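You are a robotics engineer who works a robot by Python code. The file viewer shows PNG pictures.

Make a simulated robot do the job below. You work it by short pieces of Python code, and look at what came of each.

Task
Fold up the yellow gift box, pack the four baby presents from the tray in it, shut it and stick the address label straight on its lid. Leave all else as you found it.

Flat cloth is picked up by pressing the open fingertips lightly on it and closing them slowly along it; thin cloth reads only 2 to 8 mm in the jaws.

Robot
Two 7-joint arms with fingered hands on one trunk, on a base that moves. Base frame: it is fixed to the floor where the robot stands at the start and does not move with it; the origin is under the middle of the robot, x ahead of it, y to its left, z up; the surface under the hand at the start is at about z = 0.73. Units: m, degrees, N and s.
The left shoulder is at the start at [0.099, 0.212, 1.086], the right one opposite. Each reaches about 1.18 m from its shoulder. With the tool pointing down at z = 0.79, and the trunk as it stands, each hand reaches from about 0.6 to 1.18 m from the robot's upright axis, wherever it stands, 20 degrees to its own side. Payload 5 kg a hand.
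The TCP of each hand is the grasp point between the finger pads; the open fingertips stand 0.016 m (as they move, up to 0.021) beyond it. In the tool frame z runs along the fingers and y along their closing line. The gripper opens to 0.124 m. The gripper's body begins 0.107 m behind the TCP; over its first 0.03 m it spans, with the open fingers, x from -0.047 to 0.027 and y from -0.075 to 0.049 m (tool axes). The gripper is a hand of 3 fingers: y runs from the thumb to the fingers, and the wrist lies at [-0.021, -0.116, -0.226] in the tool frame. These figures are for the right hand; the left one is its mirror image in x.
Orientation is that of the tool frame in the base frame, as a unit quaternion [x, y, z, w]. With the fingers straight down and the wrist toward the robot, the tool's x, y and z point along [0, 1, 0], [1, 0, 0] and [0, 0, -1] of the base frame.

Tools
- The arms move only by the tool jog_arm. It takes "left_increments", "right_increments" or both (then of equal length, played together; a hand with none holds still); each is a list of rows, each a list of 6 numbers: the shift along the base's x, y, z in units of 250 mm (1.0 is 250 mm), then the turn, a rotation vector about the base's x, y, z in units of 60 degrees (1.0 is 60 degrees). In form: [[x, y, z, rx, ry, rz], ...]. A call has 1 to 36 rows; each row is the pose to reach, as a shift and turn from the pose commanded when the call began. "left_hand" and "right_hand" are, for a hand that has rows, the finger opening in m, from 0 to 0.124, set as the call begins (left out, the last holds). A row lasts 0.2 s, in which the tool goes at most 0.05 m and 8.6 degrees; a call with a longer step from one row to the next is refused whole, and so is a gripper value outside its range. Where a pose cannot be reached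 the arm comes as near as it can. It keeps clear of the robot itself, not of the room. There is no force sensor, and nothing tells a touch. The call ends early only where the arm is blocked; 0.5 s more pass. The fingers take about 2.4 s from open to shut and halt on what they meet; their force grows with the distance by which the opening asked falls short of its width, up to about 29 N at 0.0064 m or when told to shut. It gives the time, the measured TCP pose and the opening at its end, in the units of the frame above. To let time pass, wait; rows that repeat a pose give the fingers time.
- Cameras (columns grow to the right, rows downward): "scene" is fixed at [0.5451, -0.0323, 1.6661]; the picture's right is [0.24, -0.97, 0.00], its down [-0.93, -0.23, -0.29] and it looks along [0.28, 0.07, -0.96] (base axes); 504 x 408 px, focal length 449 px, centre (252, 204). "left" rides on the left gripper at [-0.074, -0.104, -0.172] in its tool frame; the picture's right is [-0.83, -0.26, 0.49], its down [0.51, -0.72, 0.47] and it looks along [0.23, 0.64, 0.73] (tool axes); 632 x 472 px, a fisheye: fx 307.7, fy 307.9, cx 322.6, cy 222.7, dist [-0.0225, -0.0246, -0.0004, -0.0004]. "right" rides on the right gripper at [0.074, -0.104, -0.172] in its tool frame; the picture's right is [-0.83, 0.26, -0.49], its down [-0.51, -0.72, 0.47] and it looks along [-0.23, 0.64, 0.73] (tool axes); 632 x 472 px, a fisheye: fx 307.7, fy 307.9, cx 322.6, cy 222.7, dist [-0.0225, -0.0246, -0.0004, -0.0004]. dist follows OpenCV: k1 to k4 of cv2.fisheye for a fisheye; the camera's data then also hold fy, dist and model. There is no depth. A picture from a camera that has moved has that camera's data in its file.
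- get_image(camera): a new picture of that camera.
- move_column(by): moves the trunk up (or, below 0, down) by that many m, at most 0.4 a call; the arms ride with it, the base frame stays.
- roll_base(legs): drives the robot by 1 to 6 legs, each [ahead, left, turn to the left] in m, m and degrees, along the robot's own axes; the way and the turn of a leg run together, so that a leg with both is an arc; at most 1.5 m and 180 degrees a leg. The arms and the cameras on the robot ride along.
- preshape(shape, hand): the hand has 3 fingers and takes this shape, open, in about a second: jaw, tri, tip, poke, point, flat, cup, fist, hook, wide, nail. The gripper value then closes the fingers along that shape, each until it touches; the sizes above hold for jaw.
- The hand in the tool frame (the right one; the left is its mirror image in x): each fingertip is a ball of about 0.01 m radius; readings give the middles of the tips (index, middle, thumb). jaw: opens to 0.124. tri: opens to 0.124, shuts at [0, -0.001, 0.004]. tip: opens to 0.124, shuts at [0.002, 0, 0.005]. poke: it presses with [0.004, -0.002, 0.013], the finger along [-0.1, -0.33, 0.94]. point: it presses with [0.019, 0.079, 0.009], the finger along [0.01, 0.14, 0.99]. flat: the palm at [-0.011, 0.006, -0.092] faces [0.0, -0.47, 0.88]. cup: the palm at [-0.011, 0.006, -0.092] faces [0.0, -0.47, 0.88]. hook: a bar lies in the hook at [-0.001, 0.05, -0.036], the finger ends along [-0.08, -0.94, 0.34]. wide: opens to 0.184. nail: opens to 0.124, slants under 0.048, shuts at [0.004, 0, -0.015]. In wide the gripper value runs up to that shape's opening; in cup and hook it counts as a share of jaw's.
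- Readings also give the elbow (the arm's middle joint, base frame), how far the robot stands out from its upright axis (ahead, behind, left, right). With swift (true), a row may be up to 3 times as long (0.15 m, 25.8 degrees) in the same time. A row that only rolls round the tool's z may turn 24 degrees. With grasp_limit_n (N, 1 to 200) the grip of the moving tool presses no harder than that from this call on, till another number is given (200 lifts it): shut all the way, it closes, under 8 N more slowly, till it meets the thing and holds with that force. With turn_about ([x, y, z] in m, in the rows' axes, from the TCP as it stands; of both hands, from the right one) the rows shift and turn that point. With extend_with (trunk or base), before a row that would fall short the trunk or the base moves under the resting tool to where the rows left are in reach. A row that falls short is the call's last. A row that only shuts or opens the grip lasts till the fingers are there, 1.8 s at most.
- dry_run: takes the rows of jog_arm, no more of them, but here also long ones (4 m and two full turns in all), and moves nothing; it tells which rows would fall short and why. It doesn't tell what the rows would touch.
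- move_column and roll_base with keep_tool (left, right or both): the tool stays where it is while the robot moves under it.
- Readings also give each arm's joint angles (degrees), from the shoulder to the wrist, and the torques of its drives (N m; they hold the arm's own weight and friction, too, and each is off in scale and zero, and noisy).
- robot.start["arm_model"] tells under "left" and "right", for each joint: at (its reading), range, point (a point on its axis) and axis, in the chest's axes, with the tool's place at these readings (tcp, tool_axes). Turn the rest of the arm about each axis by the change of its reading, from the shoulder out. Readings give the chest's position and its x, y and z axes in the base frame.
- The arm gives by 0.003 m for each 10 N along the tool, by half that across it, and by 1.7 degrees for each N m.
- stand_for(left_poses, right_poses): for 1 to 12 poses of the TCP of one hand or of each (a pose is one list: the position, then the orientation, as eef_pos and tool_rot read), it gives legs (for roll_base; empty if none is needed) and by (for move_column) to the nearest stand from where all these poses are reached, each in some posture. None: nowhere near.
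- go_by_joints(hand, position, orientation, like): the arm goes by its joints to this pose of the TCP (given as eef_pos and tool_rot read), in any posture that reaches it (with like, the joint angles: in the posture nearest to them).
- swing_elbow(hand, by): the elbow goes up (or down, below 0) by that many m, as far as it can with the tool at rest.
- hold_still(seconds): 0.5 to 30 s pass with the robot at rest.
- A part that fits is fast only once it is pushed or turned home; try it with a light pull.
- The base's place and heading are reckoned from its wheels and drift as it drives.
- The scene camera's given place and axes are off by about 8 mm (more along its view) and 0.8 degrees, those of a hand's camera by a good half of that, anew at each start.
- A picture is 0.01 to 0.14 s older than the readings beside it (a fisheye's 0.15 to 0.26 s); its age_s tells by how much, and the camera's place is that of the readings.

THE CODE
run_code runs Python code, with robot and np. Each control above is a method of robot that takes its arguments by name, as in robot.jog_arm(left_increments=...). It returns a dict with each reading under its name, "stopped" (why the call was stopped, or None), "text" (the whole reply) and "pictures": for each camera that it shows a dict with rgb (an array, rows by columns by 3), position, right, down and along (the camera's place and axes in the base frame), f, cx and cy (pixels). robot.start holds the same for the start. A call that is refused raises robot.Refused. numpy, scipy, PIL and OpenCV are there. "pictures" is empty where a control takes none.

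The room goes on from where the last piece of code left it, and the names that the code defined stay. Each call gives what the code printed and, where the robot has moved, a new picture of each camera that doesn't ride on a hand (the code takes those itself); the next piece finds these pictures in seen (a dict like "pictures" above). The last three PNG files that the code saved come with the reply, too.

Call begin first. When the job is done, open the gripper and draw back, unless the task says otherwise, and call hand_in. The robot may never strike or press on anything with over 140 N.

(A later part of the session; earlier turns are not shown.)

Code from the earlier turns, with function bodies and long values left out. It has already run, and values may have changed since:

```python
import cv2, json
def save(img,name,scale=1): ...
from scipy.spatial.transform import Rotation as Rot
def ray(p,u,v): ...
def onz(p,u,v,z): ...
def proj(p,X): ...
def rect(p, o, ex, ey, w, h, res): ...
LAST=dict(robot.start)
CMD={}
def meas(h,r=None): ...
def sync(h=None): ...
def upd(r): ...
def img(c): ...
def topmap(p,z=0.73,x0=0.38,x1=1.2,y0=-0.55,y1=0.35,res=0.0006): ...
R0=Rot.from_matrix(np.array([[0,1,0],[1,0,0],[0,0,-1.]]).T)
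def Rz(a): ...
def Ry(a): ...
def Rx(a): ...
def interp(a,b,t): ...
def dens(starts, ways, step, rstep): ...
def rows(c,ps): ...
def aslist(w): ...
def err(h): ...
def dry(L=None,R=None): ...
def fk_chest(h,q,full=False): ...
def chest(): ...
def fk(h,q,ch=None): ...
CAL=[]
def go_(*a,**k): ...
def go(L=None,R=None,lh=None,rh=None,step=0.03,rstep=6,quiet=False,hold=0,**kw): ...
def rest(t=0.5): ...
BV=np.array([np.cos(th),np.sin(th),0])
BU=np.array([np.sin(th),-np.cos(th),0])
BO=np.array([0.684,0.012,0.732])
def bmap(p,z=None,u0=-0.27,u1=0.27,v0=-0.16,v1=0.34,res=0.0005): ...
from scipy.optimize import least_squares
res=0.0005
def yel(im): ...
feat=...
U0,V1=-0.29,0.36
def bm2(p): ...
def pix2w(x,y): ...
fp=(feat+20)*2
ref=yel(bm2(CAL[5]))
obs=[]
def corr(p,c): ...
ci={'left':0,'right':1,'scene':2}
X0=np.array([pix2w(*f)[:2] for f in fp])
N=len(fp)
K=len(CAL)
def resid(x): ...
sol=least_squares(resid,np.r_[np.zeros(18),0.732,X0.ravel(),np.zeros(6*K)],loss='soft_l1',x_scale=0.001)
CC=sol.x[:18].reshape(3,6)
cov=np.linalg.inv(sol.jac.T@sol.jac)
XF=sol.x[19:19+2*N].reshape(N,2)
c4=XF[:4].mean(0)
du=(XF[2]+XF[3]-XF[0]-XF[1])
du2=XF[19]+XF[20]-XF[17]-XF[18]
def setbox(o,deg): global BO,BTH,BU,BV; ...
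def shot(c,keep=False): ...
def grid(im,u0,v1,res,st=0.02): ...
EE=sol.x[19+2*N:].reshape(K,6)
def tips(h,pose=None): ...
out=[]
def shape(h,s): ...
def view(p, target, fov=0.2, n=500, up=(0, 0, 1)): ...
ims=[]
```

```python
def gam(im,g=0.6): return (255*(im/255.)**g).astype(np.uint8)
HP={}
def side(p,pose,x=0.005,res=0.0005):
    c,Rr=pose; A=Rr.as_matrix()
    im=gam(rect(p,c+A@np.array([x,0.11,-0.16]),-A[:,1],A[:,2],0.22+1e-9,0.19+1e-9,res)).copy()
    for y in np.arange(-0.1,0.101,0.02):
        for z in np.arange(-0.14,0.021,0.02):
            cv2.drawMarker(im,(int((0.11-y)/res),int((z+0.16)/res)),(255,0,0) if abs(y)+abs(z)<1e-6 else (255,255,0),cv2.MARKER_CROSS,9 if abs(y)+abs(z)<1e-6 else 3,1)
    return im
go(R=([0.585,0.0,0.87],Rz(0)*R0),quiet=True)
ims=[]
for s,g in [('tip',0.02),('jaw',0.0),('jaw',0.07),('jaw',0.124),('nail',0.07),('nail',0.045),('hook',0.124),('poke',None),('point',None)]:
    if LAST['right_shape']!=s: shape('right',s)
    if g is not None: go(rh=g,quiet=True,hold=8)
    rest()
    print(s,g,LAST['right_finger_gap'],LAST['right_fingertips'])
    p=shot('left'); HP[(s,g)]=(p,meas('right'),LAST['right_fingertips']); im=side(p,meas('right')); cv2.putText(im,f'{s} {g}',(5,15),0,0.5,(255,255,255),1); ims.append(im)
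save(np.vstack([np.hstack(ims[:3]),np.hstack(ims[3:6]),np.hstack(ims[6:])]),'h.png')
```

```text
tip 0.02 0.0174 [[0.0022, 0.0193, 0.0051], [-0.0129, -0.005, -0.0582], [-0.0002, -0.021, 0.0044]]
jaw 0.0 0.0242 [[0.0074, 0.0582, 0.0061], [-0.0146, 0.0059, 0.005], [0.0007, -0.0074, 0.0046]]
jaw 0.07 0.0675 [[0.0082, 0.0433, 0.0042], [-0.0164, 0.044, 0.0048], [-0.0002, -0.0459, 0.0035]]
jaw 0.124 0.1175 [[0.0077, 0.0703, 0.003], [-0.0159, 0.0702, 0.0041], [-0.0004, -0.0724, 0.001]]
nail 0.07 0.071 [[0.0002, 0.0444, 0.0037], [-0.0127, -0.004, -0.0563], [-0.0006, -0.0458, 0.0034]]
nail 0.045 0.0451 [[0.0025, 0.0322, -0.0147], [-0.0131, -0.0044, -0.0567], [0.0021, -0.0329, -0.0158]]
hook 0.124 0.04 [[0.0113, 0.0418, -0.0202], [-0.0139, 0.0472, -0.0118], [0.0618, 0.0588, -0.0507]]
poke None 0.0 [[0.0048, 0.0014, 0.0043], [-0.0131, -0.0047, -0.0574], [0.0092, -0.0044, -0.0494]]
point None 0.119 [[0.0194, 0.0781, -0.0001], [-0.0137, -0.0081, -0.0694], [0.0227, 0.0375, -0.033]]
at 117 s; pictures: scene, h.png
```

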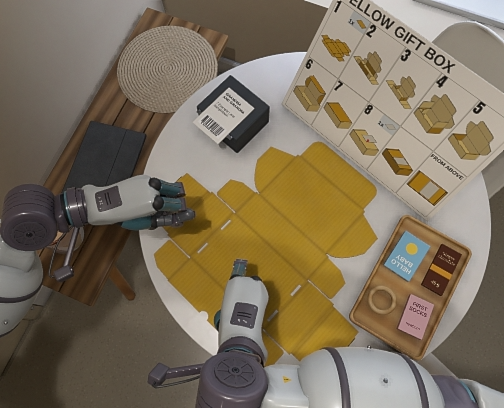

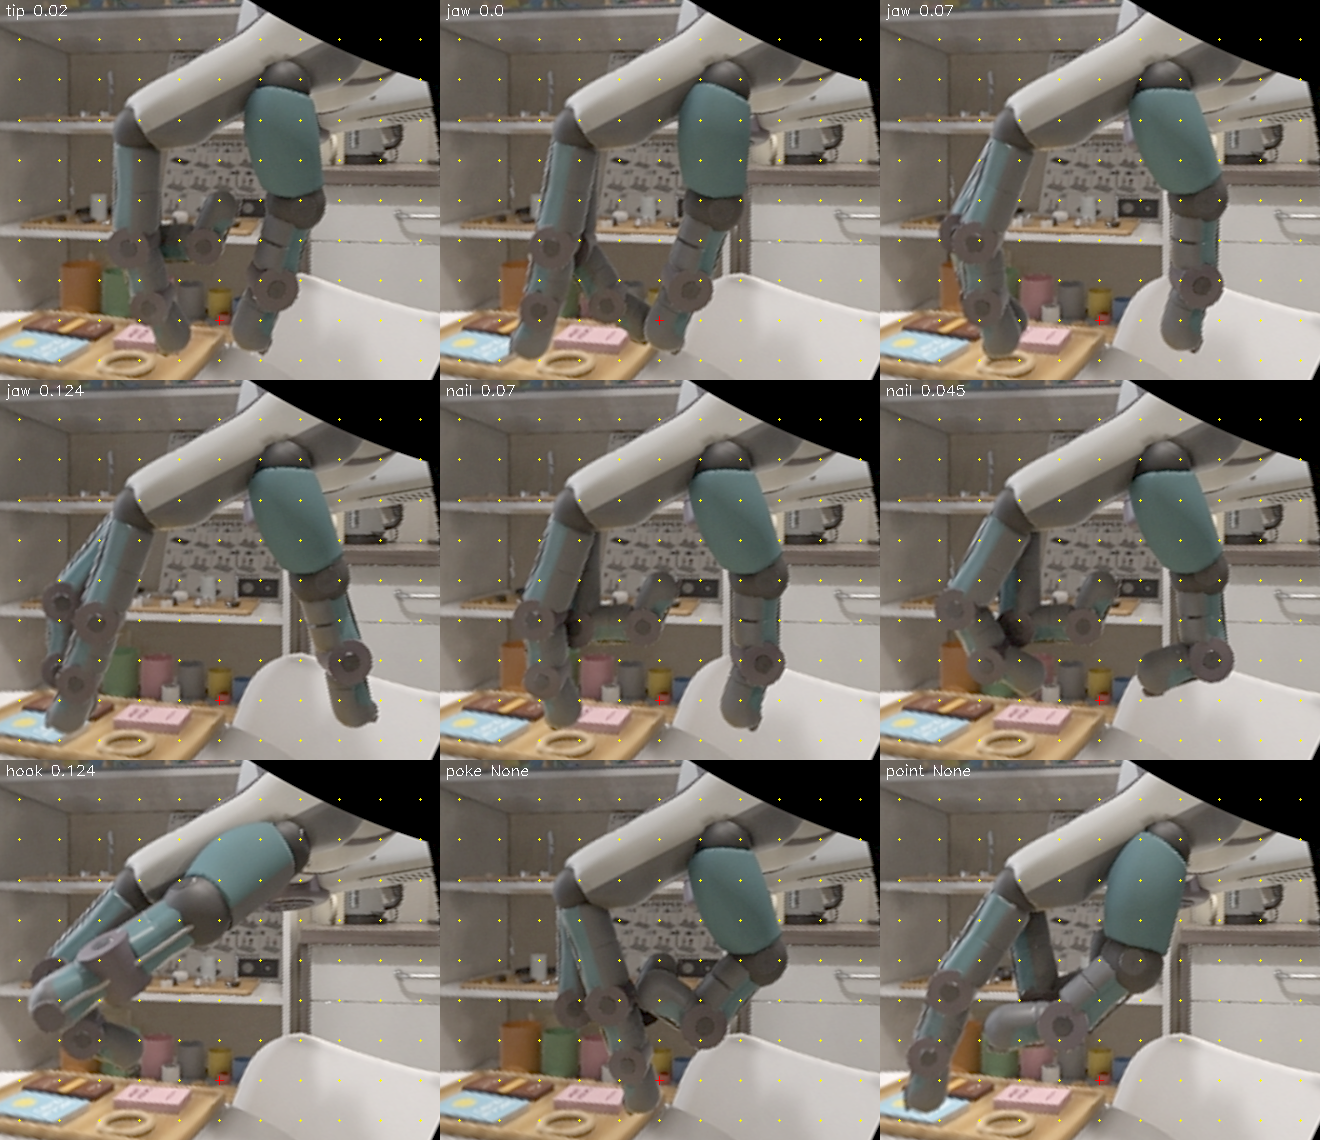

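```python
ZT=0.730
def B(u,v,z): return np.array([BO[0],BO[1],ZT])+u*BU+v*BV+np.array([0,0,z])
def toB(X):
    d=np.asarray(X)-np.array([BO[0],BO[1],ZT]); return np.stack([d@BU,d@BV,d[...,2]],-1)
def O(a,pitch=0,roll=0): return Rz(BTH+a)*Ry(pitch)*Rx(roll)*R0   # pitch>0: wrist goes up/forward, fingers point back
def wrench(h,t0):
    f=fk(h,LAST[h+'_joint angles']); J=np.cross(f[3],f[0]-f[2])
    dt=np.array(LAST[h+'_joint torques'])-t0
    return -np.linalg.lstsq(J,dt,rcond=None)[0]
go(R=([0.60,-0.16,0.90],O(10)),quiet=True)
shape('right','nail'); shape('left','jaw')
go(L=(B(-0.05,0.02,0.06),O(-70)),lh=0.04,rh=0.045)
go(L=(B(-0.05,0.02,0.026),O(-70)))
t0=np.array(LAST['left_joint torques'])
for z in [0.022,0.020,0.018,0.016,0.014,0.012]:
    go(L=(B(-0.05,0.02,z),O(-70)),quiet=True)
    print(z,err('left')[0].round(1),(toB(tips('left'))[:,2]*1000).round(1),wrench('left',t0).round(1),LAST['left_fingertips'])
    if err('left')[0][2]>2.5: break
```

```text
l pos [0.7205 0.0472 0.7893] err [-1.1  1.1 -0.7] [-0.1  0.  -0.2] gap 0.0394 q [ 89  30 -44  96  87 -91 -48] elb [0.45 0.43 0.85]
r pos [ 0.598  -0.1593  0.8985] err [-2.   0.7 -1.5] [ 0.2 -0.1  0.3] gap 0.0443 q [ 120   53  -77  139   56 -105   97] elb [ 0.41 -0.57  1.06]
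l pos [0.7213 0.0461 0.7552] err [-0.3  0.  -0.8] [-0.1 -0.1 -0. ] gap 0.0394 q [ 87  30 -45  95  86 -89 -50] elb [0.45 0.43 0.83]
0.022 [-0.5  0.7 -1.6] [14.9 15.1 16.3] [ 1.5 -0.6 -1.4] [[-0.0078, 0.0292, 0.0055], [0.0159, 0.0287, 0.0054], [0.0005, -0.0313, 0.004]]
0.02 [ 0.  -0.8  0. ] [14.5 14.7 15.9] [ 1.1 -0.8 -0.6] [[-0.0078, 0.0292, 0.0055], [0.0159, 0.0287, 0.0054], [0.0005, -0.0313, 0.004]]
0.018 [ 0.  -0.8  1.9] [14.4 14.5 15.9] [1.4 0.1 4.1] [[-0.0078, 0.0292, 0.0055], [0.0159, 0.0287, 0.0054], [0.0005, -0.0313, 0.004]]
0.016 [-0.1 -0.9  3.7] [14.1 14.3 15.8] [0.6 0.5 7.8] [[-0.0078, 0.0292, 0.0055], [0.0159, 0.0287, 0.0054], [0.0005, -0.0313, 0.004]]
at 126 s; pictures: scene
```

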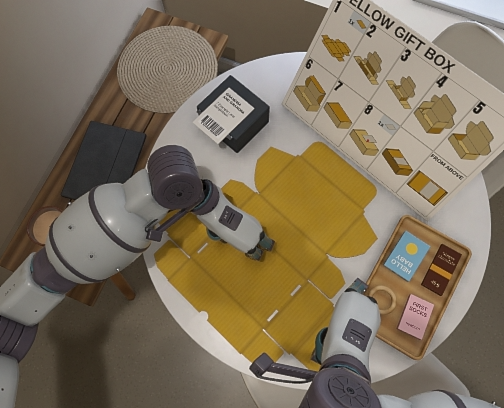

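```python
def touch(h,pose,d,maxd,st=0.001,thr=1.5,verbose=True):
    # move from pose along unit d in steps until the hand lags by thr mm
    d=np.array(d,float); k='L' if h=='left' else 'R'
    go(**{k:pose},quiet=True); t0=np.array(LAST[h+'_joint torques']); e0=err(h)[0]; f0=np.array(LAST[h+'_fingertips'])
    s=0
    while s<maxd-1e-9:
        s+=st; ok=go(**{k:(pose[0]+d*s,pose[1])},quiet=True)
        lag=-(err(h)[0])@d; F=wrench(h,t0); df=np.abs(np.array(LAST[h+'_fingertips'])-f0).max()*1000
        if verbose: print('%.4f lag %.1f F'%(s,lag),F.round(1),'df %.1f'%df,(toB(meas(h)[0])*1000).round(1))
        if lag>thr or not ok: return s
    return None
go(L=(B(-0.05,0.02,0.03),O(-70)),quiet=True)
go(L=[(B(-0.065,0.025,0.03),O(-75)),(B(-0.065,0.025,0.016),O(-75))],step=0.01)
T=(B(0.055,-0.121,0.05),O(0,-3)); print(dry(R=T))
go(R=T)
touch('right',(B(0.055,-0.121,0.008),O(0,-3)),[0,0,-1],0.016,0.0015,1.2)
print(LAST['right_fingertips'])
def look(target,fov=0.3,cams=('left','right'),n=600,name='v.png',g=0.8):
    global PP
    PP={c:shot(c) for c in set(cams)|{'scene'}}
    ims=[gam(view(PP[c],target,fov,n,up=(0,0,1) if c!='scene' else BV),g) for c in cams]
    save(np.hstack(ims),name)
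look(B(0.055,-0.134,0.0),0.16)
```

```text
l pos [0.7324 0.0575 0.7495] err [-1.   0.9  3.5] [-0.  -0.2 -0.1] gap 0.0399 q [ 88  29 -45  91  88 -91 -57] elb [0.45 0.42 0.84]
every row is in reach
right fingertips at the last pose, as now bent (base frame): [[0.574, 0.012, 0.795], [0.532, 0.018, 0.835], [0.517, 0.044, 0.793]]
r pos [0.545  0.0264 0.7795] err [-2.   1.3 -0.5] [ 0.1 -0.   0.2] gap 0.0446 q [ 137   17 -112  132   62 -102  146] elb [ 0.56 -0.32  1.16]
0.0015 lag -1.7 F [ 0.  -1.4 -0.6] df 0.0 [  54.4 -122.2    4.8]
0.0030 lag -2.0 F [ 1.6  0.5 -2.1] df 0.0 [  54.9 -122.9    3. ]
0.0045 lag -0.9 F [ 1.8  0.6 -2.7] df 0.0 [  54.3 -122.6    2.6]
0.0060 lag -1.4 F [ 0.4 -0.8 -1.7] df 0.0 [  54.6 -121.8    0.6]
0.0075 lag -2.4 F [ 1.2 -1.1 -1.7] df 0.0 [  54.7 -123.6   -1.9]
0.0090 lag -0.3 F [ 0.8 -0.5 -0.1] df 0.0 [  56.3 -121.    -1.3]
0.0105 lag 0.7 F [ 0.6 -2.4  1.5] df 0.0 [  56.1 -120.7   -1.8]
0.0120 lag 0.3 F [2.2 0.5 6.2] df 0.0 [  55.2 -121.    -3.7]
0.0135 lag 1.5 F [1.2 0.6 7.1] df 1.7 [  54.9 -120.8   -4. ]
[[0.0034, 0.0319, -0.0147], [-0.0126, -0.0052, -0.0563], [0.0019, -0.0345, -0.0156]]
at 138 s; pictures: scene, v.png
```

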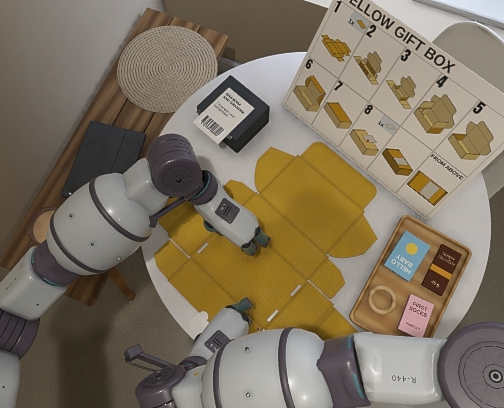

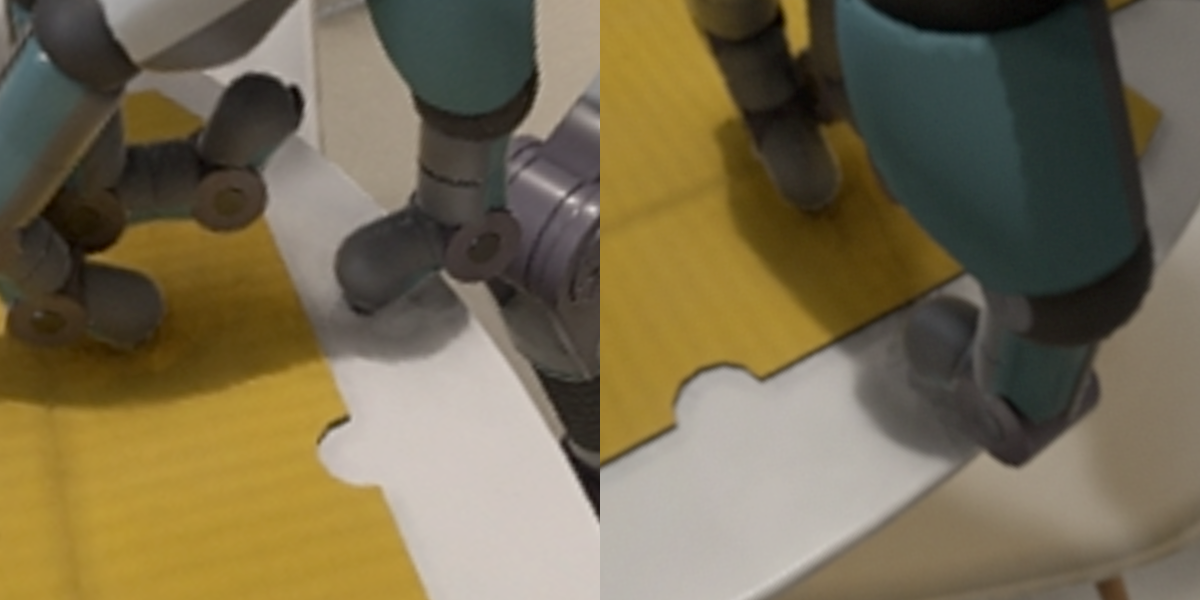

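```python
go(R=(B(0.055,-0.121,-0.0035),O(0,-3)),quiet=True)
go(R=(B(0.055,-0.112,-0.0035),O(0,-3)),step=0.003)
ims=[]
t0=np.array(LAST['right_joint torques'])
for v in [-0.108,-0.104,-0.101,-0.098]:
    go(R=(B(0.055,v,-0.0035),O(0,-3)),step=0.002,quiet=True)
    F=wrench('right',t0); print(v,(toB(meas('right')[0])*1000).round(1),np.round([F@BU,F@BV,F[2]],1),LAST['right_fingertips'])
    ims.append(gam(view(shot('left'),B(0.055,-0.134,0.005),0.08,400),0.7))
save(np.hstack(ims),'v.png')
```

```text
r pos [0.5534 0.0217 0.7274] err [-1.4  1.1  0.9] [ 0.1 -0.5  0.2] gap 0.0438 q [ 133   16 -117  130   56 -100  147] elb [ 0.56 -0.31  1.13]
-0.108 [  54.4 -109.3   -2.8] [0.6 0.6 2. ] [[0.0033, 0.0341, -0.0137], [-0.0126, -0.0052, -0.0563], [0.0019, -0.0345, -0.0156]]
-0.104 [  55.8 -106.4   -3.5] [-1.2 -2.2 -2. ] [[0.0025, 0.0343, -0.0159], [-0.0125, -0.0036, -0.0575], [0.0024, -0.0347, -0.0155]]
-0.101 [  55.3 -103.6   -4.1] [-1.2 -1.  -2.5] [[0.0029, 0.0309, -0.0154], [-0.0125, -0.0036, -0.0575], [0.0033, -0.0339, -0.0156]]
-0.098 [  54.7 -102.2   -2.5] [ 0.2 -5.7  0.3] [[0.0026, 0.0333, -0.0151], [-0.0125, -0.0036, -0.0575], [0.0033, -0.0339, -0.0156]]
at 143 s; pictures: scene, v.png
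```

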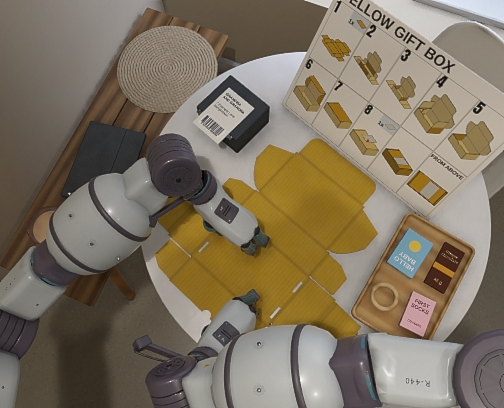

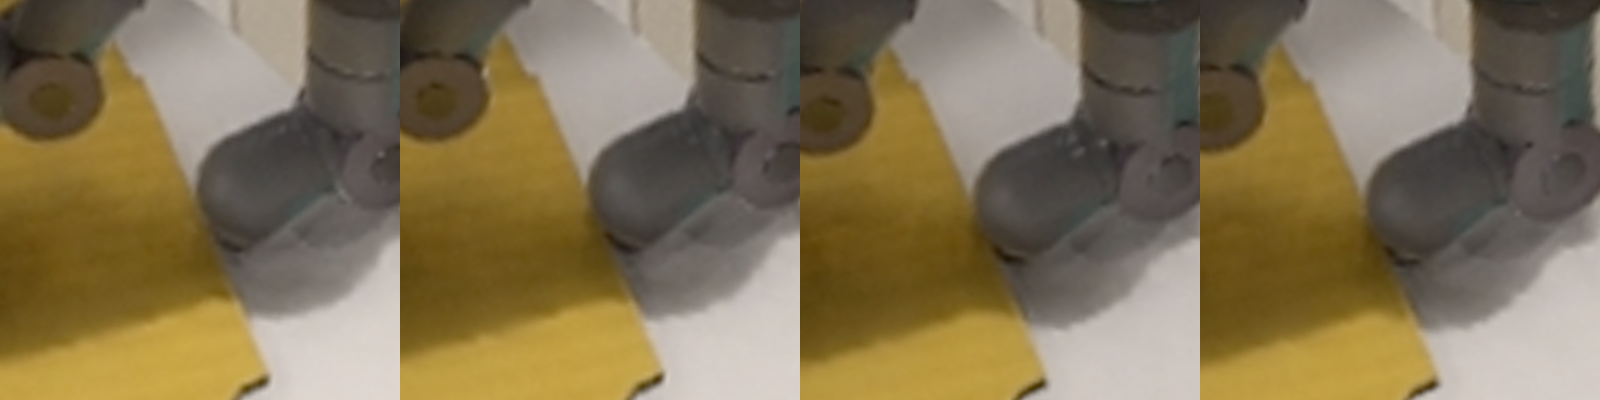

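```python
def rotabout(pose,pt,axis,deg):
    Q=Rot.from_rotvec(np.array(axis)*np.radians(deg)); return (pt+Q.apply(pose[0]-pt),Q*pose[1])
p0=CMD['right']; hinge=B(0,-0.063,0.001)
ims=[]
for a in [4,8,14,20]:
    go(R=rotabout(p0,hinge,-BU,a),step=0.002,rstep=1.5,quiet=True)
    F=wrench('right',t0); print(a,(toB(meas('right')[0])*1000).round(1),np.round([F@BU,F@BV,F[2]],1),LAST['right_fingertips'])
    ims.append(gam(view(shot('left'),B(0.055,-0.12,0.015),0.12,400),0.7))
save(np.hstack(ims),'v.png')
```

```text
4 [  55.2 -102.6    0.5] [ 0.  -4.4  2.9] [[0.0029, 0.0342, -0.0138], [-0.0125, -0.0036, -0.0575], [0.0033, -0.0339, -0.0156]]
8 [  55.7 -101.3    2.3] [ 1.4 -5.6  3. ] [[0.0026, 0.0332, -0.0138], [-0.0125, -0.0036, -0.0575], [0.0033, -0.0339, -0.0156]]
14 [  55.3 -100.6    5.3] [ 1.8 -3.7 -0.8] [[0.0022, 0.0315, -0.0155], [-0.0125, -0.0036, -0.0575], [0.0037, -0.0327, -0.0163]]
20 [ 57.  -99.8   6.9] [-0.9  2.4 -8. ] [[0.0029, 0.0322, -0.0146], [-0.0125, -0.0036, -0.0575], [0.0037, -0.0327, -0.0163]]
at 148 s; pictures: scene, v.png
```

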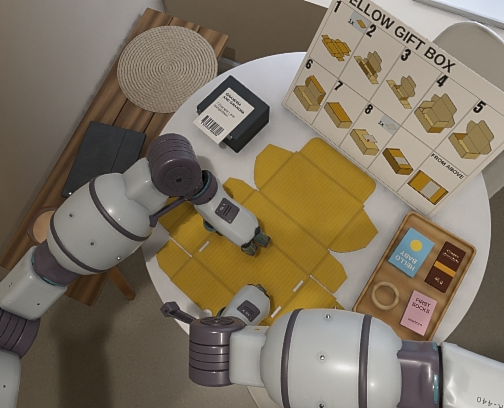

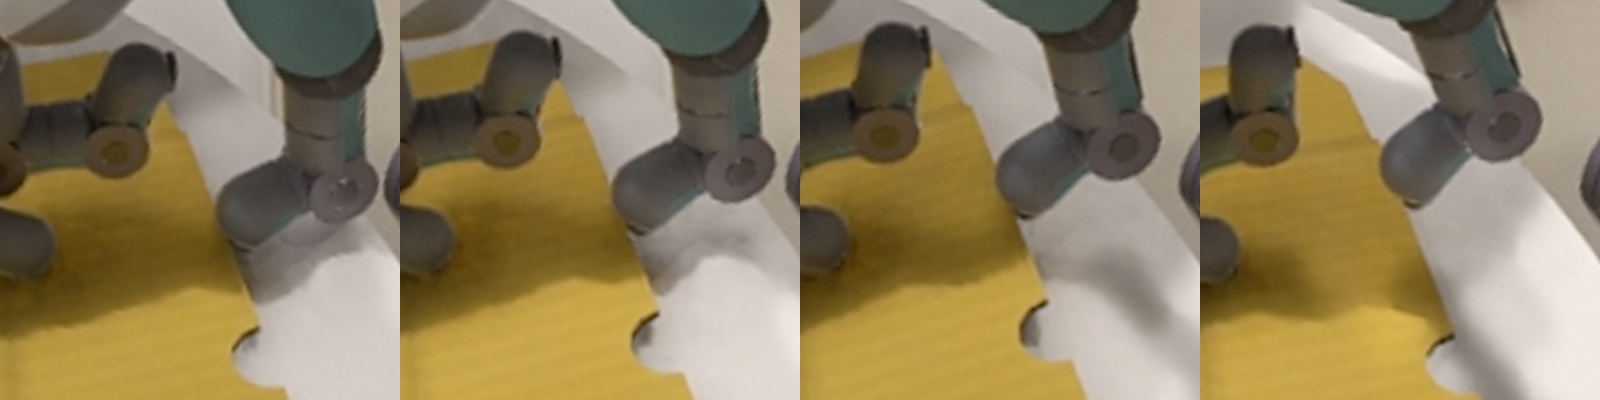

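```python
# name: (parent, hinge point, axis (positive = folding up), outline)
PAN={'base':(None,None,None,[(-108,-67),(108,-67),(108,67),(-108,67)]),
 'F':('base',(0,-67),(-1,0),[(-105,-67),(-105,-134),(-11,-134),(-8,-126),(0,-123),(8,-126),(11,-134),(105,-134),(105,-67)]),
 'K':('base',(0,67),(1,0),[(-105,67),(105,67),(105,135),(-105,135)]),
 'lid':('K',(0,135),(1,0),[(-96.5,135),(96.5,135),(96.5,264),(-96.5,264)]),
 'tuck':('lid',(0,264),(1,0),[(-92,264),(92,264),(92,308),(87,320),(76,325),(-76,325),(-87,320),(-92,308)])}
for s,n in [(-1,'L'),(1,'R')]:
    PAN['eF'+n]=('F',(s*105,0),(0,-s),[(s*105,-70),(s*164,-70),(s*167,-74),(s*167,-116),(s*142,-129),(s*105,-132)])
    PAN['eK'+n]=('K',(s*105,0),(0,-s),[(s*105,70),(s*164,70),(s*167,74),(s*167,116),(s*142,129),(s*105,132)])
    PAN['S'+n]=('base',(s*108,0),(0,-s),[(s*108,-67),(s*177,-67),(s*177,67),(s*108,67)])
    PAN['T'+n]=('S'+n,(s*177,0),(0,-s),[(s*177,-63),(s*184,-63),(s*184,63),(s*177,63)])
    PAN['I'+n]=('T'+n,(s*184,0),(0,-s),[(s*184,-63),(s*249,-60),(s*249,-46),(s*252,-45),(s*252,-24),(s*249,-23),(s*249,23),(s*252,24),(s*252,45),(s*249,46),(s*249,60),(s*184,63)])
    PAN['w'+n]=('lid',(s*96.5,0),(0,-s),[(s*96.5,137),(s*112,142),(s*130,156),(s*145,174),(s*156,192),(s*156,236),(s*96.5,257)])
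ST={k:0.0 for k in PAN if k!='base'}; ST.update(x=BO[0],y=BO[1],th=BTH,z=0.7313,rx=0.,ry=0.)
def frames(st):
    t=np.radians(st['th']); A=np.array([[np.sin(t),-np.cos(t),0],[np.cos(t),np.sin(t),0],[0,0,1]]).T@Rot.from_euler('xy',[st['rx'],st['ry']],degrees=True).as_matrix()
    Fm={'base':(A,np.array([st['x'],st['y'],st['z']]))}
    for k,(par,hp,ax,_) in PAN.items():
        if par is None: continue
        Q=Rot.from_rotvec(np.r_[ax,0.]*np.radians(st[k])).as_matrix(); h=np.r_[hp,0.]/1000
        A,o=Fm[par]; Fm[k]=(A@Q,o+A@(h-Q@h))
    return Fm
def ppt(k,u,v,n=0,st=None):
    A,o=frames(st or ST)[k]; return o+A@np.array([u,v,n])/1000
def outline(st,keys=None,n=8):
    Fm=frames(st); out={}
    for k in keys or PAN:
        pl=np.array(PAN[k][3],float); pl=np.c_[pl,np.zeros(len(pl))]/1000
        pts=np.concatenate([np.linspace(pl[i],pl[(i+1)%len(pl)],n,endpoint=False) for i in range(len(pl))])
        out[k]=pts@Fm[k][0].T+Fm[k][1]
    return out
def vcam(p,target,fov,n,up):
    t=np.asarray(target,float); a=t-p['position']; D=np.linalg.norm(a); a/=D
    r=np.cross(a,up); r/=np.linalg.norm(r); d=np.cross(a,r)
    return dict(position=p['position'],right=r,down=d,along=a,f=n*D/fov,cx=n/2-.5,cy=n/2-.5,rgb=view(p,target,fov,n,up)[:n,:n],src=p)
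def overlay(vc,st=None,keys=None,g=0.8,col=(255,0,0)):
    im=gam(vc['rgb'],g).copy()
    for k,X in outline(st or ST,keys).items():
        if ((X-vc['position'])@vc['along']).min()<0.01: continue
        cv2.polylines(im,[(proj(vc,X)*16).astype(np.int32)],True,col,1,cv2.LINE_AA,4)
    return im
def look(target,fov=0.3,cams=('left','right','scene'),n=520,ov=False,g=0.8,name='v.png',keys=None):
    global PP,VC
    PP={c:shot(c) for c in ('left','right','scene')}
    fv=fov if isinstance(fov,(list,tuple)) else [fov]*len(cams)
    VC={c:vcam(PP[c],target,f,n,(0,0,1) if c!='scene' else BV) for c,f in zip(cams,fv)}
    show(ov,g,name,keys)
def show(ov=True,g=0.8,name='v.png',keys=None):
    save(np.hstack([overlay(v,keys=keys,g=g) if ov else gam(v['rgb'],g) for v in VC.values()]),name)
def fitpts(obs,free,st=None,pr=True):
    # obs: (camera dict, (col,row), panel, (u,v))
    st=dict(st or ST)
    sc=np.array([0.001 if k in 'xyz' else 1. for k in free])
    def f(x):
        s=dict(st); s.update(zip(free,x*sc)); Fm=frames(s)
        return np.r_[np.concatenate([proj(c,Fm[k][1]+Fm[k][0]@np.r_[uv,0]/1000)-px for c,px,k,uv in obs]),1e-3*(x-x0)]
    x0=np.array([st[k] for k in free])/sc
    r=least_squares(f,x0); st.update(zip(free,r.x*sc))
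    if pr: print({k:round(float(st[k]),4) for k in free},'res',r.fun[:2*len(obs)].round(1))
    return st
def ymask(rgb):
    f=rgb.astype(np.float32); s=f.sum(2)+15
    return np.clip((((f[...,0]+f[...,1])/2-f[...,2])/s-0.08)/0.2,0,1)
def fitedge(cams,free,keys,st=None,rng=8,iters=4,pr=True):
    # fit silhouette edges (yellow against not yellow and bright)
    st=dict(st or ST); sc=np.array([0.001 if k in 'xyz' else 1. for k in free])
    Ms=[(ymask(c['rgb']),c['rgb'].min(2).astype(np.float32)) for c in cams]
    for it in range(iters):
        Fm=frames(st); E=[]
        for k in keys:
            pl=np.array(PAN[k][3],float); cen=pl.mean(0)
            for i in range(len(pl)):
                a,b=pl[i],pl[(i+1)%len(pl)]; Ln=np.linalg.norm(b-a)
                if Ln<14: continue
                for t in np.arange(4,Ln-3,5)/Ln:
                    m=a+(b-a)*t; X=Fm[k][1]+np.c_[[m,m+(b-a)/Ln,cen],np.zeros(3)]@Fm[k][0].T/1000
                    for c,(M,Bm) in zip(cams,Ms):
                        if ((X[0]-c['position'])@c['along'])<0.02: continue
                        q=proj(c,X); d=q[1]-q[0]; nn=np.array([d[1],-d[0]])/np.linalg.norm(d)
                        if nn@(q[2]-q[0])>0: nn=-nn
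                        ss=np.arange(-rng,rng+.01,0.25); pts=(q[0]+ss[:,None]*nn).astype(np.float32)
                        if pts.min()<1 or pts[:,0].max()>M.shape[1]-2 or pts[:,1].max()>M.shape[0]-2: continue
                        y=cv2.remap(M,pts[None,:,0],pts[None,:,1],cv2.INTER_LINEAR)[0]; br=cv2.remap(Bm,pts[None,:,0],pts[None,:,1],cv2.INTER_LINEAR)[0]
                        if y[:4].min()<0.75 or y[-4:].max()>0.2 or br[-4:].min()<90: continue
                        cr=np.where((y[:-1]>=0.5)&(y[1:]<0.5))[0]
                        if len(cr)!=1: continue
                        j=cr[0]; s0=ss[j]+0.25*(y[j]-0.5)/(y[j]-y[j+1])
                        E.append((c,k,np.r_[m,0]/1000,q[0]+s0*nn,nn))
        if len(E)<5: print('few edges',len(E)); return st
        x0=np.array([st[k] for k in free])/sc
        def f(x):
            s=dict(st); s.update(zip(free,x*sc)); Fm=frames(s)
            return np.r_[[(proj(c,Fm[k][1]+Fm[k][0]@m)-q)@nn for c,k,m,q,nn in E],0.02*(x-x0)]
        r=least_squares(f,x0,loss='soft_l1',f_scale=0.5); st.update(zip(free,r.x*sc)); rng=max(3.5,rng*0.7)
    if pr: print({k:round(float(st[k]),4) for k in free},'n',len(E),'mad',np.median(np.abs(r.fun[:len(E)])).round(2))
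    return st
go(R=(B(0.06,-0.13,0.05),O(0,0)),quiet=True)
go(R=(B(0.14,-0.13,0.08),O(35,0)))
look(B(0,-0.1,0),[0.3,0.35,0.55])
ST=fitedge([PP['scene']],['x','y','th'],['lid','tuck','wL','wR','eKL','eKR','IL','IR'])
ST=fitedge([PP['right'],PP['left']],['F'],['F','eFL'])
show()
```

```text
NOTE ['right hand out of reach, approached as far as the arm can: row 4 (row 4: joint 4 at its end (1 is at the shoulder); short by 0.005 m and 2.0 degrees)']
STOPPED None
right err [ 13.7721  26.7533 -12.7   ] [ -0.1622  -0.0073 -13.2014]
r pos [ 0.5107 -0.0174  0.7973] err [0. 0. 0.] [0. 0. 0.] gap 0.0449 q [ 144   28 -116  144   54  -89  128] elb [ 0.52 -0.41  1.2 ]
{'x': 0.6862, 'y': 0.0109, 'th': -28.1961} n 181 mad 0.22
{'F': -0.5404} n 95 mad 0.45
at 151 s; pictures: scene, v.png
```

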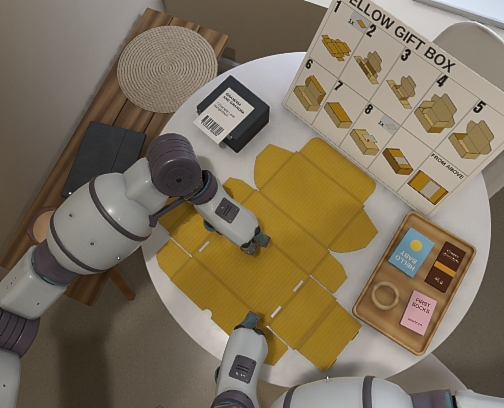

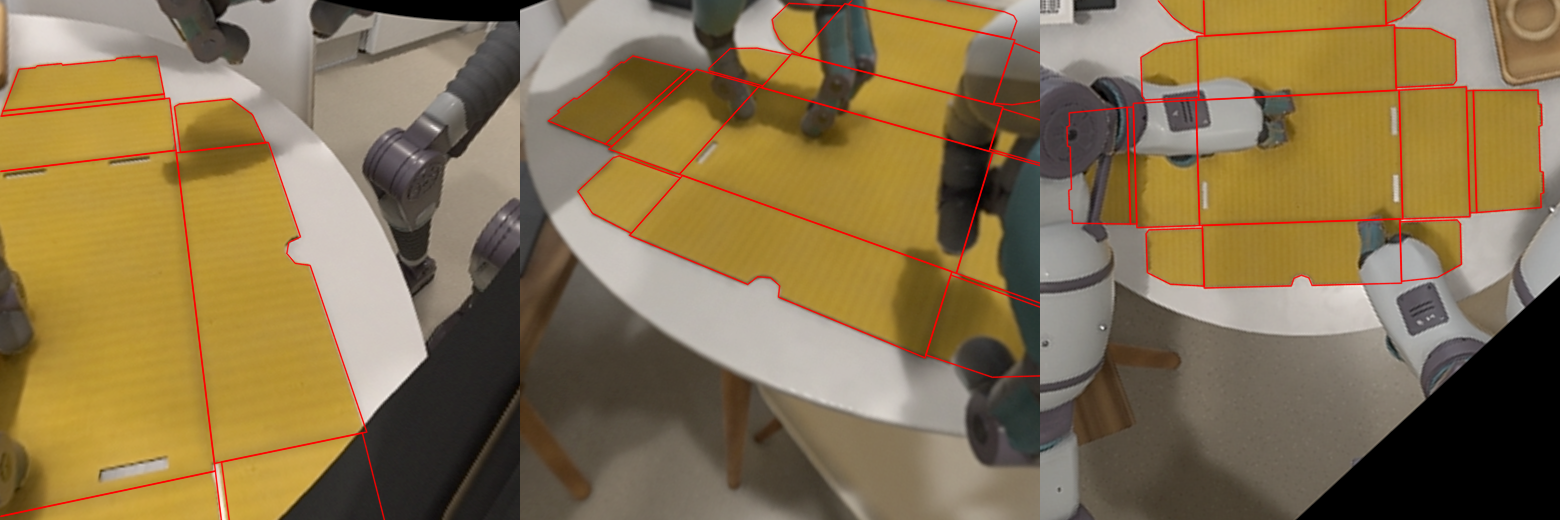

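```python
go(L=(B(-0.065,0.025,0.08),O(-75)),R=(B(0.14,-0.06,0.12),O(35,0)),quiet=True)
go(L=(B(-0.16,-0.02,0.14),O(-60)),quiet=True)
r=upd(robot.move_column(by=0.12)); print(r['text']); sync()
p=shot('left'); q=shot('right'); save(np.hstack([p['rgb'],q['rgb']]),'v.png')
```

```text
time: 156.3
left_eef_pos: [0.7402, 0.1615, 0.9886]
left_tool_rot: [1.0, 0.003, 0.002, 0.002]
left_finger_gap: 0.0398
left_shape: jaw
left_fingertips: [[-0.0086, 0.0297, 0.0049], [0.0152, 0.0308, 0.0041], [-0.0005, -0.0299, 0.0045]]
left_joint angles: [84.4, 34.3, -31.9, 93.3, 87.8, -98.4, -44.7]
left_joint torques: [36.44, 5.05, 13.03, 7.18, 1.02, 0.7, 0.37]
left_elbow: [0.4255, 0.4652, 0.9886]
right_eef_pos: [0.5584, -0.0799, 0.9688]
right_tool_rot: [0.674, 0.739, -0.001, -0.002]
right_finger_gap: 0.0449
right_shape: nail
right_fingertips: [[0.0023, 0.0335, -0.0156], [-0.0125, -0.0036, -0.0575], [0.0037, -0.0327, -0.0163]]
right_joint angles: [99.6, 47.4, -69.3, 140.4, 48.4, -97.9, 77.5]
right_joint torques: [32.41, 0.29, 11.75, 0.06, -1.81, 0.22, -0.02]
right_elbow: [0.4108, -0.54, 1.0918]
trunk travel left (down, up): [-0.395, 0.168]
robot x, y, heading: [-0.0, 0.0022, 0.1]
stands out: [0.819, 0.272, 0.561, 0.628]
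chest position: [0.0622, 0.0008, 1.21]
chest axes: [[0.8663, -0.0001, -0.4995], [0.0, 1.0, -0.0001], [0.4995, 0.0001, 0.8663]]
at 156 s; pictures: scene, v.png
```

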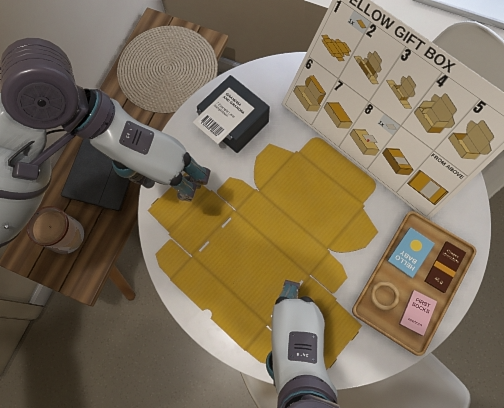

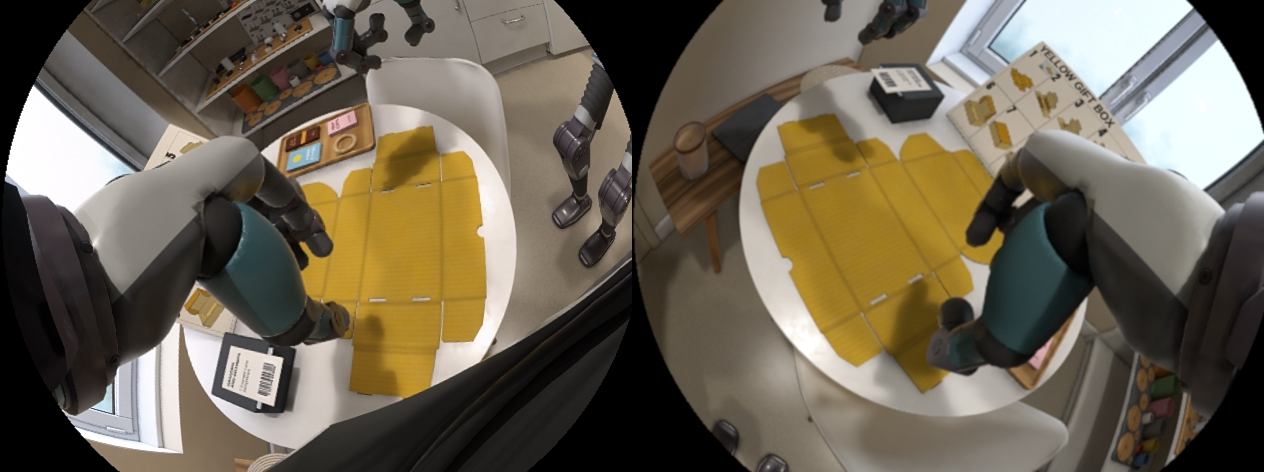

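```python
ALL=[k for k in PAN]
s0=fitedge([shot('scene')],['x','y','th'],ALL)
s1=fitedge([shot('left')],['x','y','th'],ALL); s2=fitedge([shot('right')],['x','y','th'],ALL)
r=upd(robot.roll_base(legs=[[-0.13,0,0],[0,0.10,0],[0,0,-12]])); print(r['text']); sync()
go(L=(B(-0.14,0.0,0.16),O(-35,10)),R=(B(0.16,-0.02,0.16),O(35,10)))
rest()
pl,pr_,ps=shot('left'),shot('right'),shot('scene')
s0=fitedge([ps],['x','y','th'],ALL)
s1=fitedge([pl],['x','y','th'],ALL,rng=14,iters=6); s2=fitedge([pr_],['x','y','th'],ALL,rng=14,iters=6)
print(ps['position'])
```

```text
{'x': 0.6864, 'y': 0.0104, 'th': -28.2001} n 279 mad 0.33
{'x': 0.6887, 'y': 0.0107, 'th': -28.0517} n 199 mad 0.41
{'x': 0.6889, 'y': 0.0105, 'th': -28.2532} n 251 mad 0.31
time: 159.7
left_eef_pos: [0.6268, 0.1049, 0.9903]
left_tool_rot: [0.995, -0.104, 0.0, 0.002]
left_finger_gap: 0.0398
left_shape: jaw
left_fingertips: [[-0.0086, 0.0297, 0.0049], [0.0152, 0.0308, 0.0041], [-0.0005, -0.0299, 0.0045]]
left_joint angles: [84.6, 34.2, -31.9, 93.1, 87.9, -98.6, -44.6]
left_joint torques: [36.05, 4.28, 13.59, 8.35, 0.92, 0.88, 0.2]
left_elbow: [0.3858, 0.4654, 0.9899]
right_eef_pos: [0.3975, -0.0919, 0.9694]
right_tool_rot: [0.748, 0.664, -0.001, -0.001]
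right_finger_gap: 0.0449
right_shape: nail
right_fingertips: [[0.0023, 0.0335, -0.0156], [-0.0125, -0.0036, -0.0575], [0.0037, -0.0327, -0.0163]]
right_joint angles: [99.7, 47.4, -69.4, 140.5, 48.4, -97.9, 77.5]
right_joint torques: [34.69, 2.28, 11.44, -0.1, -1.7, 0.36, -0.13]
right_elbow: [0.1572, -0.5131, 1.0885]
trunk travel left (down, up): [-0.396, 0.167]
robot x, y, heading: [-0.1315, 0.1045, -12.1]
stands out: [0.82, 0.272, 0.561, 0.626]
chest position: [-0.0708, 0.0901, 1.211]
chest axes: [[0.847, -0.1828, -0.4992], [0.2103, 0.9776, -0.0011], [0.4882, -0.1041, 0.8665]]
l pos [0.75   0.1348 0.8895] err [ 1.   0.7 -0.5] [0.1 0.  0.1] gap 0.0398 q [ 85  32 -37  80  64 -87 -24] elb [0.39 0.45 0.98]
r pos [ 0.5835 -0.1161  0.8897] err [ 1.1  0.1 -0.3] [0.2 0.2 0.1] gap 0.0449 q [ 99  38 -72 106  56 -80  46] elb [ 0.21 -0.46  1.07]
{'x': 0.6865, 'y': 0.0104, 'th': -28.1973} n 249 mad 0.34
{'x': 0.6835, 'y': 0.011, 'th': -28.3472} n 213 mad 0.29
{'x': 0.6821, 'y': 0.0087, 'th': -28.4522} n 241 mad 0.4
[ 0.5442 -0.037   1.6721]
at 163 s; pictures: scene
```

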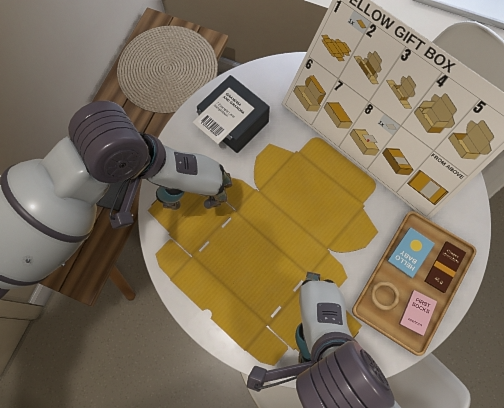

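```python
SCOR=dict(c=np.array([0.6865,0.0104,0]),d=np.array([-0.0037,-0.0005,0]),R=Rz(-0.2))
def shot(c,keep=False):
    p=dict(img(c)); p['cam']=c
    if c!='scene': p['tool']=meas(c)
    if keep: CAL.append(p)
    q=corr(p,CC[ci[c]])
    if c=='scene':
        q['position']=SCOR['c']+SCOR['d']+SCOR['R'].apply(q['position']-SCOR['c'])
        for k in ['right','down','along']: q[k]=SCOR['R'].apply(q[k])
    return q
ST['F']=0
ST=fitedge([shot('scene')],['x','y','th'],ALL)
def usest(): setbox((ST['x'],ST['y']),ST['th'])
usest()
def Fb(h,t0):
    F=wrench(h,t0); return np.round([F@BU,F@BV,F[2]],1)
def tq(h): return np.array(LAST[h+'_joint torques'])
def pb(h): return (toB(meas(h)[0])*1000).round(1)
def tb(h): return (toB(tips(h))*1000).round(1)
go(L=(B(0,0.03,0.05),O(-75)),R=(B(0.2,-0.05,0.16),O(35,10)),lh=0.10,hold=3)
touch('left',(B(0,0.03,0.023),O(-75)),[0,0,-1],0.012,0.002,2.5)
t0=tq('left'); z=CMD['left'][0][2]-ZT
go(L=(B(0,0.0,z),O(-75)),step=0.005); print(Fb('left',t0),tb('left'))
s0=fitedge([shot('scene')],['x','y','th'],ALL,rng=16,iters=6); print(toB([s0['x'],s0['y'],0.73]))
```

```text
{'x': 0.6828, 'y': 0.0099, 'th': -28.3928} n 249 mad 0.35
l pos [ 0.7102 -0.0064  0.779 ] err [ 1. -2. -1.] [ 0.2 -0.3  0.1] gap 0.101 q [ 83  20 -40  66  76 -85 -64] elb [0.39 0.35 0.94]
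r pos [ 0.5437 -0.1427  0.8903] err [-0.  -0.4  0.3] [0.  0.  0.1] gap 0.0449 q [ 98  44 -71 112  57 -79  46] elb [ 0.18 -0.49  1.08]
0.0020 lag -1.7 F [-0.2 -0.1  1. ] df 0.0 [ 0.2 32.2 19.3]
0.0040 lag 0.0 F [ 2.  -1.8  2.3] df 0.0 [ 0.7 32.3 19. ]
0.0060 lag 1.6 F [ 0.2 -0.2  5.6] df 0.0 [ 0.6 32.3 18.6]
0.0080 lag 2.2 F [0.5 0.2 7.3] df 2.2 [ 0.3 31.8 17.2]
0.0100 lag 4.3 F [ 1.2  0.3 11.2] df 2.2 [ 0.5 31.9 17.3]
l pos [0.6841 0.0079 0.7487] err [ 1.3 -2.   5.7] [-0.3 -0.5  0.2] gap 0.0985 q [ 78  22 -41  70  76 -83 -64] elb [0.37 0.37 0.92]
[2.2 5.7 1. ] [[ 58.2   9.1  12.5]
 [ 52.5  32.6  15. ]
 [-53.9 -10.3  14.4]]
{'x': 0.6809, 'y': 0.0111, 'th': -28.7171} n 251 mad 0.36
[-0.0002 -0.0023  0.    ]
at 171 s; pictures: scene
```

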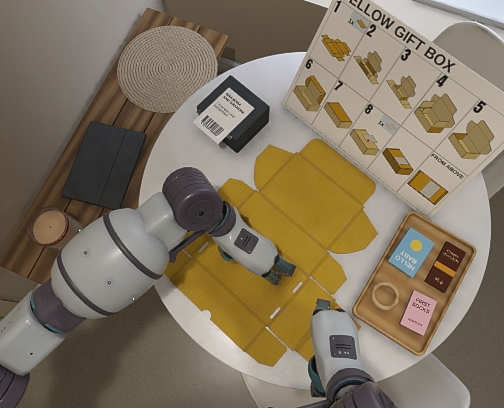

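```python
go(L=(B(0,0.0,0.05),O(-75)),quiet=True)
shape('left','wide')
go(L=(B(0,0.03,0.04),O(-80)),lh=0.16,hold=4); print(LAST['left_fingertips'],tb('left'))
z0=0.04-(tb('left')[:,2].min()/1000-0.016)
touch('left',(B(0,0.03,z0),O(-80)),[0,0,-1],0.014,0.002,2.0)
t0=tq('left'); z=CMD['left'][0][2]-ZT
go(L=(B(0,0.0,z),O(-80)),step=0.005); print(Fb('left',t0),tb('left'))
s0=dict(ST); s0['x']-=0.015*BV[0]; s0['y']-=0.015*BV[1]
s0=fitedge([shot('scene')],['x','y','th'],ALL,st=s0,rng=12,iters=6); print(toB([s0['x'],s0['y'],0.73]))
```

```text
l pos [ 0.7105 -0.0063  0.7686] err [ 1.3 -1.9 -1.4] [ 0.2 -0.1 -0.1] gap 0.1599 q [ 84  19 -41  62  78 -87 -70] elb [0.4  0.34 0.95]
[[-0.0087, 0.0885, -0.0087], [0.0156, 0.0891, -0.0067], [-0.0004, -0.0902, -0.009]] [[ 89.8  38.6  46.9]
 [ 86.2  62.7  44.9]
 [-87.7  16.2  48. ]]
0.0020 lag -1.6 F [-0.9  0.1 -0. ] df 0.0 [ 1.5 32.1  7.5]
0.0040 lag -0.4 F [ 0.4 -0.1  1.3] df 0.0 [ 1.2 31.1  6.7]
0.0060 lag 0.9 F [ 0.6 -0.5  3. ] df 0.6 [ 0.4 31.4  6. ]
0.0080 lag 2.7 F [0.4 0.6 6. ] df 0.6 [ 1.  31.2  5.8]
l pos [0.6837 0.0079 0.7358] err [ 0.9 -2.   2.7] [-0.6 -0.1 -0. ] gap 0.1582 q [ 79  21 -42  67  79 -84 -70] elb [0.38 0.36 0.92]
[2.2 3.2 0.3] [[ 89.9   8.4  15.3]
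 [ 87.8  32.1  14.4]
 [-85.6 -15.7  12.7]]
{'x': 0.679, 'y': 0.0119, 'th': -28.7606} n 247 mad 0.34
[-0.     -0.0043  0.    ]
at 179 s; pictures: scene
```

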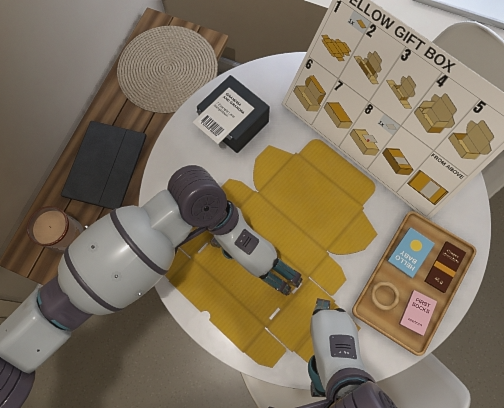

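```python
ST=s0; usest()
go(L=(B(-0.03,0.0,0.07),O(-60)),quiet=True)
shape('left','flat'); print(LAST['left_fingertips'])
def tippose(h,X,Rr,idx=(0,1)):
    f=np.array(LAST[h+'_fingertips'])[list(idx)].mean(0); return (np.asarray(X)-Rr.apply(f),Rr)
go(L=tippose('left',B(0,0.06,0.04),O(-25,0)),R=(B(0.17,0.04,0.10),O(70,-15)))
print(tb('left'))
touch('left',tippose('left',B(0,0.06,0.018),O(-25,0)),[0,0,-1],0.014,0.002,1.8); print(tb('left'))
look(B(0,0.04,0.02),[0.25,0.25],cams=('left','right'))
```

```text
[[-0.0158, 0.118, -0.0284], [0.0157, 0.1261, -0.0204], [-0.067, 0.0592, -0.0547]]
l pos [0.6612 0.0803 0.7446] err [ 1.7 -1.2 -1. ] [0.2 0.2 0.4] gap 0.0003 q [ 63  33 -34  96  50 -70  -8] elb [0.29 0.47 0.87]
r pos [ 0.6329 -0.1575  0.8311] err [ 0.6 -1.2  1.1] [ 0.   0.2 -0.1] gap 0.0449 q [ 90  47 -70  97  79 -39 -11] elb [ 0.13 -0.5   1.03]
[[12.7 52.9 45. ]
 [-9.8 76.4 37.4]
 [23.9 -6.3 72.5]]
0.0020 lag -1.7 F [0.3 0.2 0.3] df 0.0 [-53.5 -52.9 -12.8]
0.0040 lag -0.3 F [-1.6  1.   2.6] df 2.2 [-52.1 -52.3 -13.5]
0.0060 lag -0.0 F [ 1.7 -0.4  1.9] df 1.0 [-52.5 -52.1 -15.2]
0.0080 lag -0.0 F [ 1.4 -0.4  3.8] df 2.9 [-53.8 -51.4 -17.2]
0.0100 lag 2.0 F [ 2.7 -1.7  3.8] df 1.9 [-52.7 -50.7 -17.1]
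[[ 11.5  49.8  15.9]
 [-11.1  74.5  10.7]
 [ 22.4 -10.   42.1]]
at 187 s; pictures: scene, v.png
```

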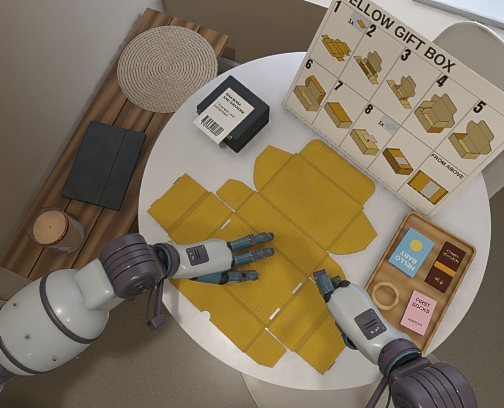

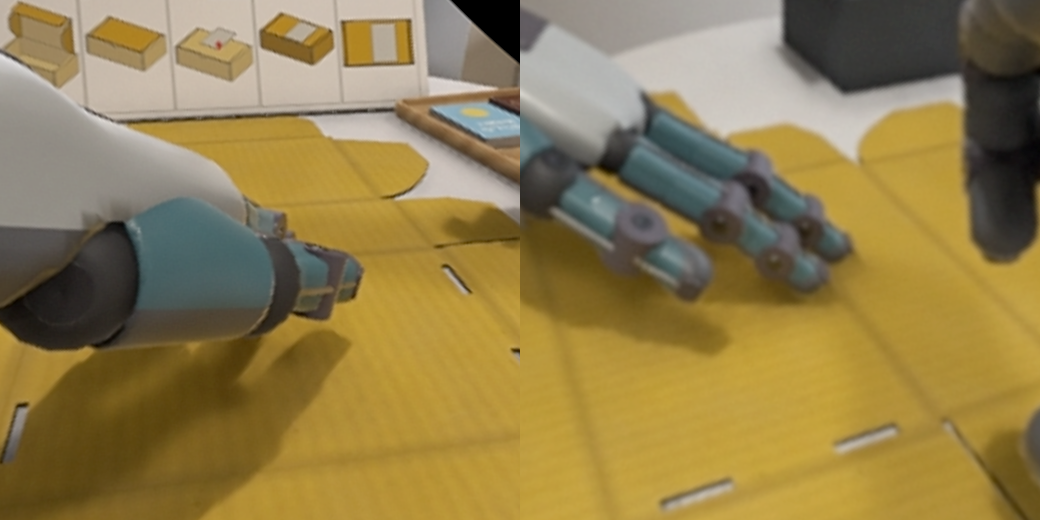

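```python
def shift(h,u=0,v=0,z=0): return (CMD[h][0]+u*BU+v*BV+np.array([0,0,z]),CMD[h][1])
t0=tq('left')
go(L=shift('left',v=-0.03),step=0.005); print(Fb('left',t0),tb('left'))
s0=dict(ST); s0['x']-=0.015*BV[0]; s0['y']-=0.015*BV[1]
s0=fitedge([shot('scene')],['x','y','th'],ALL,st=s0,rng=12,iters=6); print(toB([s0['x'],s0['y'],0.73]))
```

```text
l pos [0.6332 0.0965 0.7126] err [ 0.9 -2.2  1.8] [-0.7 -0.9  0.2] gap 0.0003 q [ 58  35 -33  99  50 -66  -9] elb [0.26 0.5  0.86]
[1.7 5.  0.8] [[ 12.1  19.6  15.6]
 [-10.5  44.3  10.5]
 [ 23.  -40.2  41.8]]
{'x': 0.6676, 'y': 0.0158, 'th': -27.1573} n 288 mad 0.34
[ 0.0021 -0.0119  0.    ]
at 189 s; pictures: scene
```

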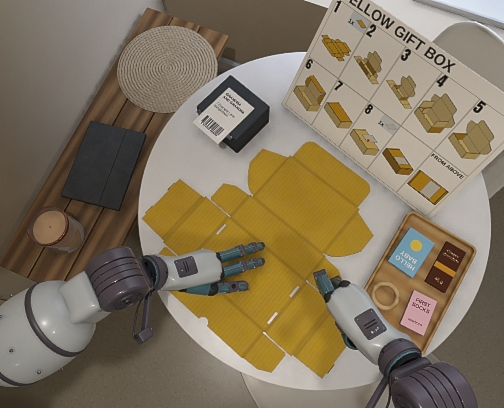

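```python
TC=np.array([0.853,-0.093,0.73])
def track(dv=0,du=0,rng=12,keys=None,pr=True):
    global ST
    s0=dict(ST); s0['x']+=dv*BV[0]+du*BU[0]; s0['y']+=dv*BV[1]+du*BU[1]
    ST=fitedge([shot('scene')],['x','y','th'],keys or ALL,st=s0,rng=rng,iters=6,pr=pr); usest()
ST=s0; usest()
zc=CMD['left'][0][2]; Rl=CMD['left'][1]
fm=np.array([0.0157,0.1261,-0.0204])
for i in range(3):
    go(L=shift('left',z=0.012),quiet=True)
    X=B(0.002,0.095,0)-Rl.apply(fm); X[2]=zc+0.012
    go(L=(X,Rl),quiet=True); go(L=shift('left',z=-0.012),step=0.004,quiet=True)
    for j in range(2):
        go(L=shift('left',v=-0.025),step=0.005,quiet=True); track(-0.011)
    print('table centre in box frame',toB(TC),tb('left')[1])
    if toB(TC)[1]>0.27: break
```

```text
{'x': 0.6489, 'y': 0.0265, 'th': -26.8023} n 278 mad 0.35
{'x': 0.6328, 'y': 0.0345, 'th': -26.8576} n 263 mad 0.23
table centre in box frame [0.0142 0.254  0.    ] [ 7.3 90.9 10.9]
{'x': 0.6143, 'y': 0.0452, 'th': -26.815} n 258 mad 0.17
{'x': 0.5969, 'y': 0.0539, 'th': -26.814} n 253 mad 0.14
table centre in box frame [0.0156 0.2948 0.    ] [ 5.4 92.4  9.2]
at 200 s; pictures: scene
```

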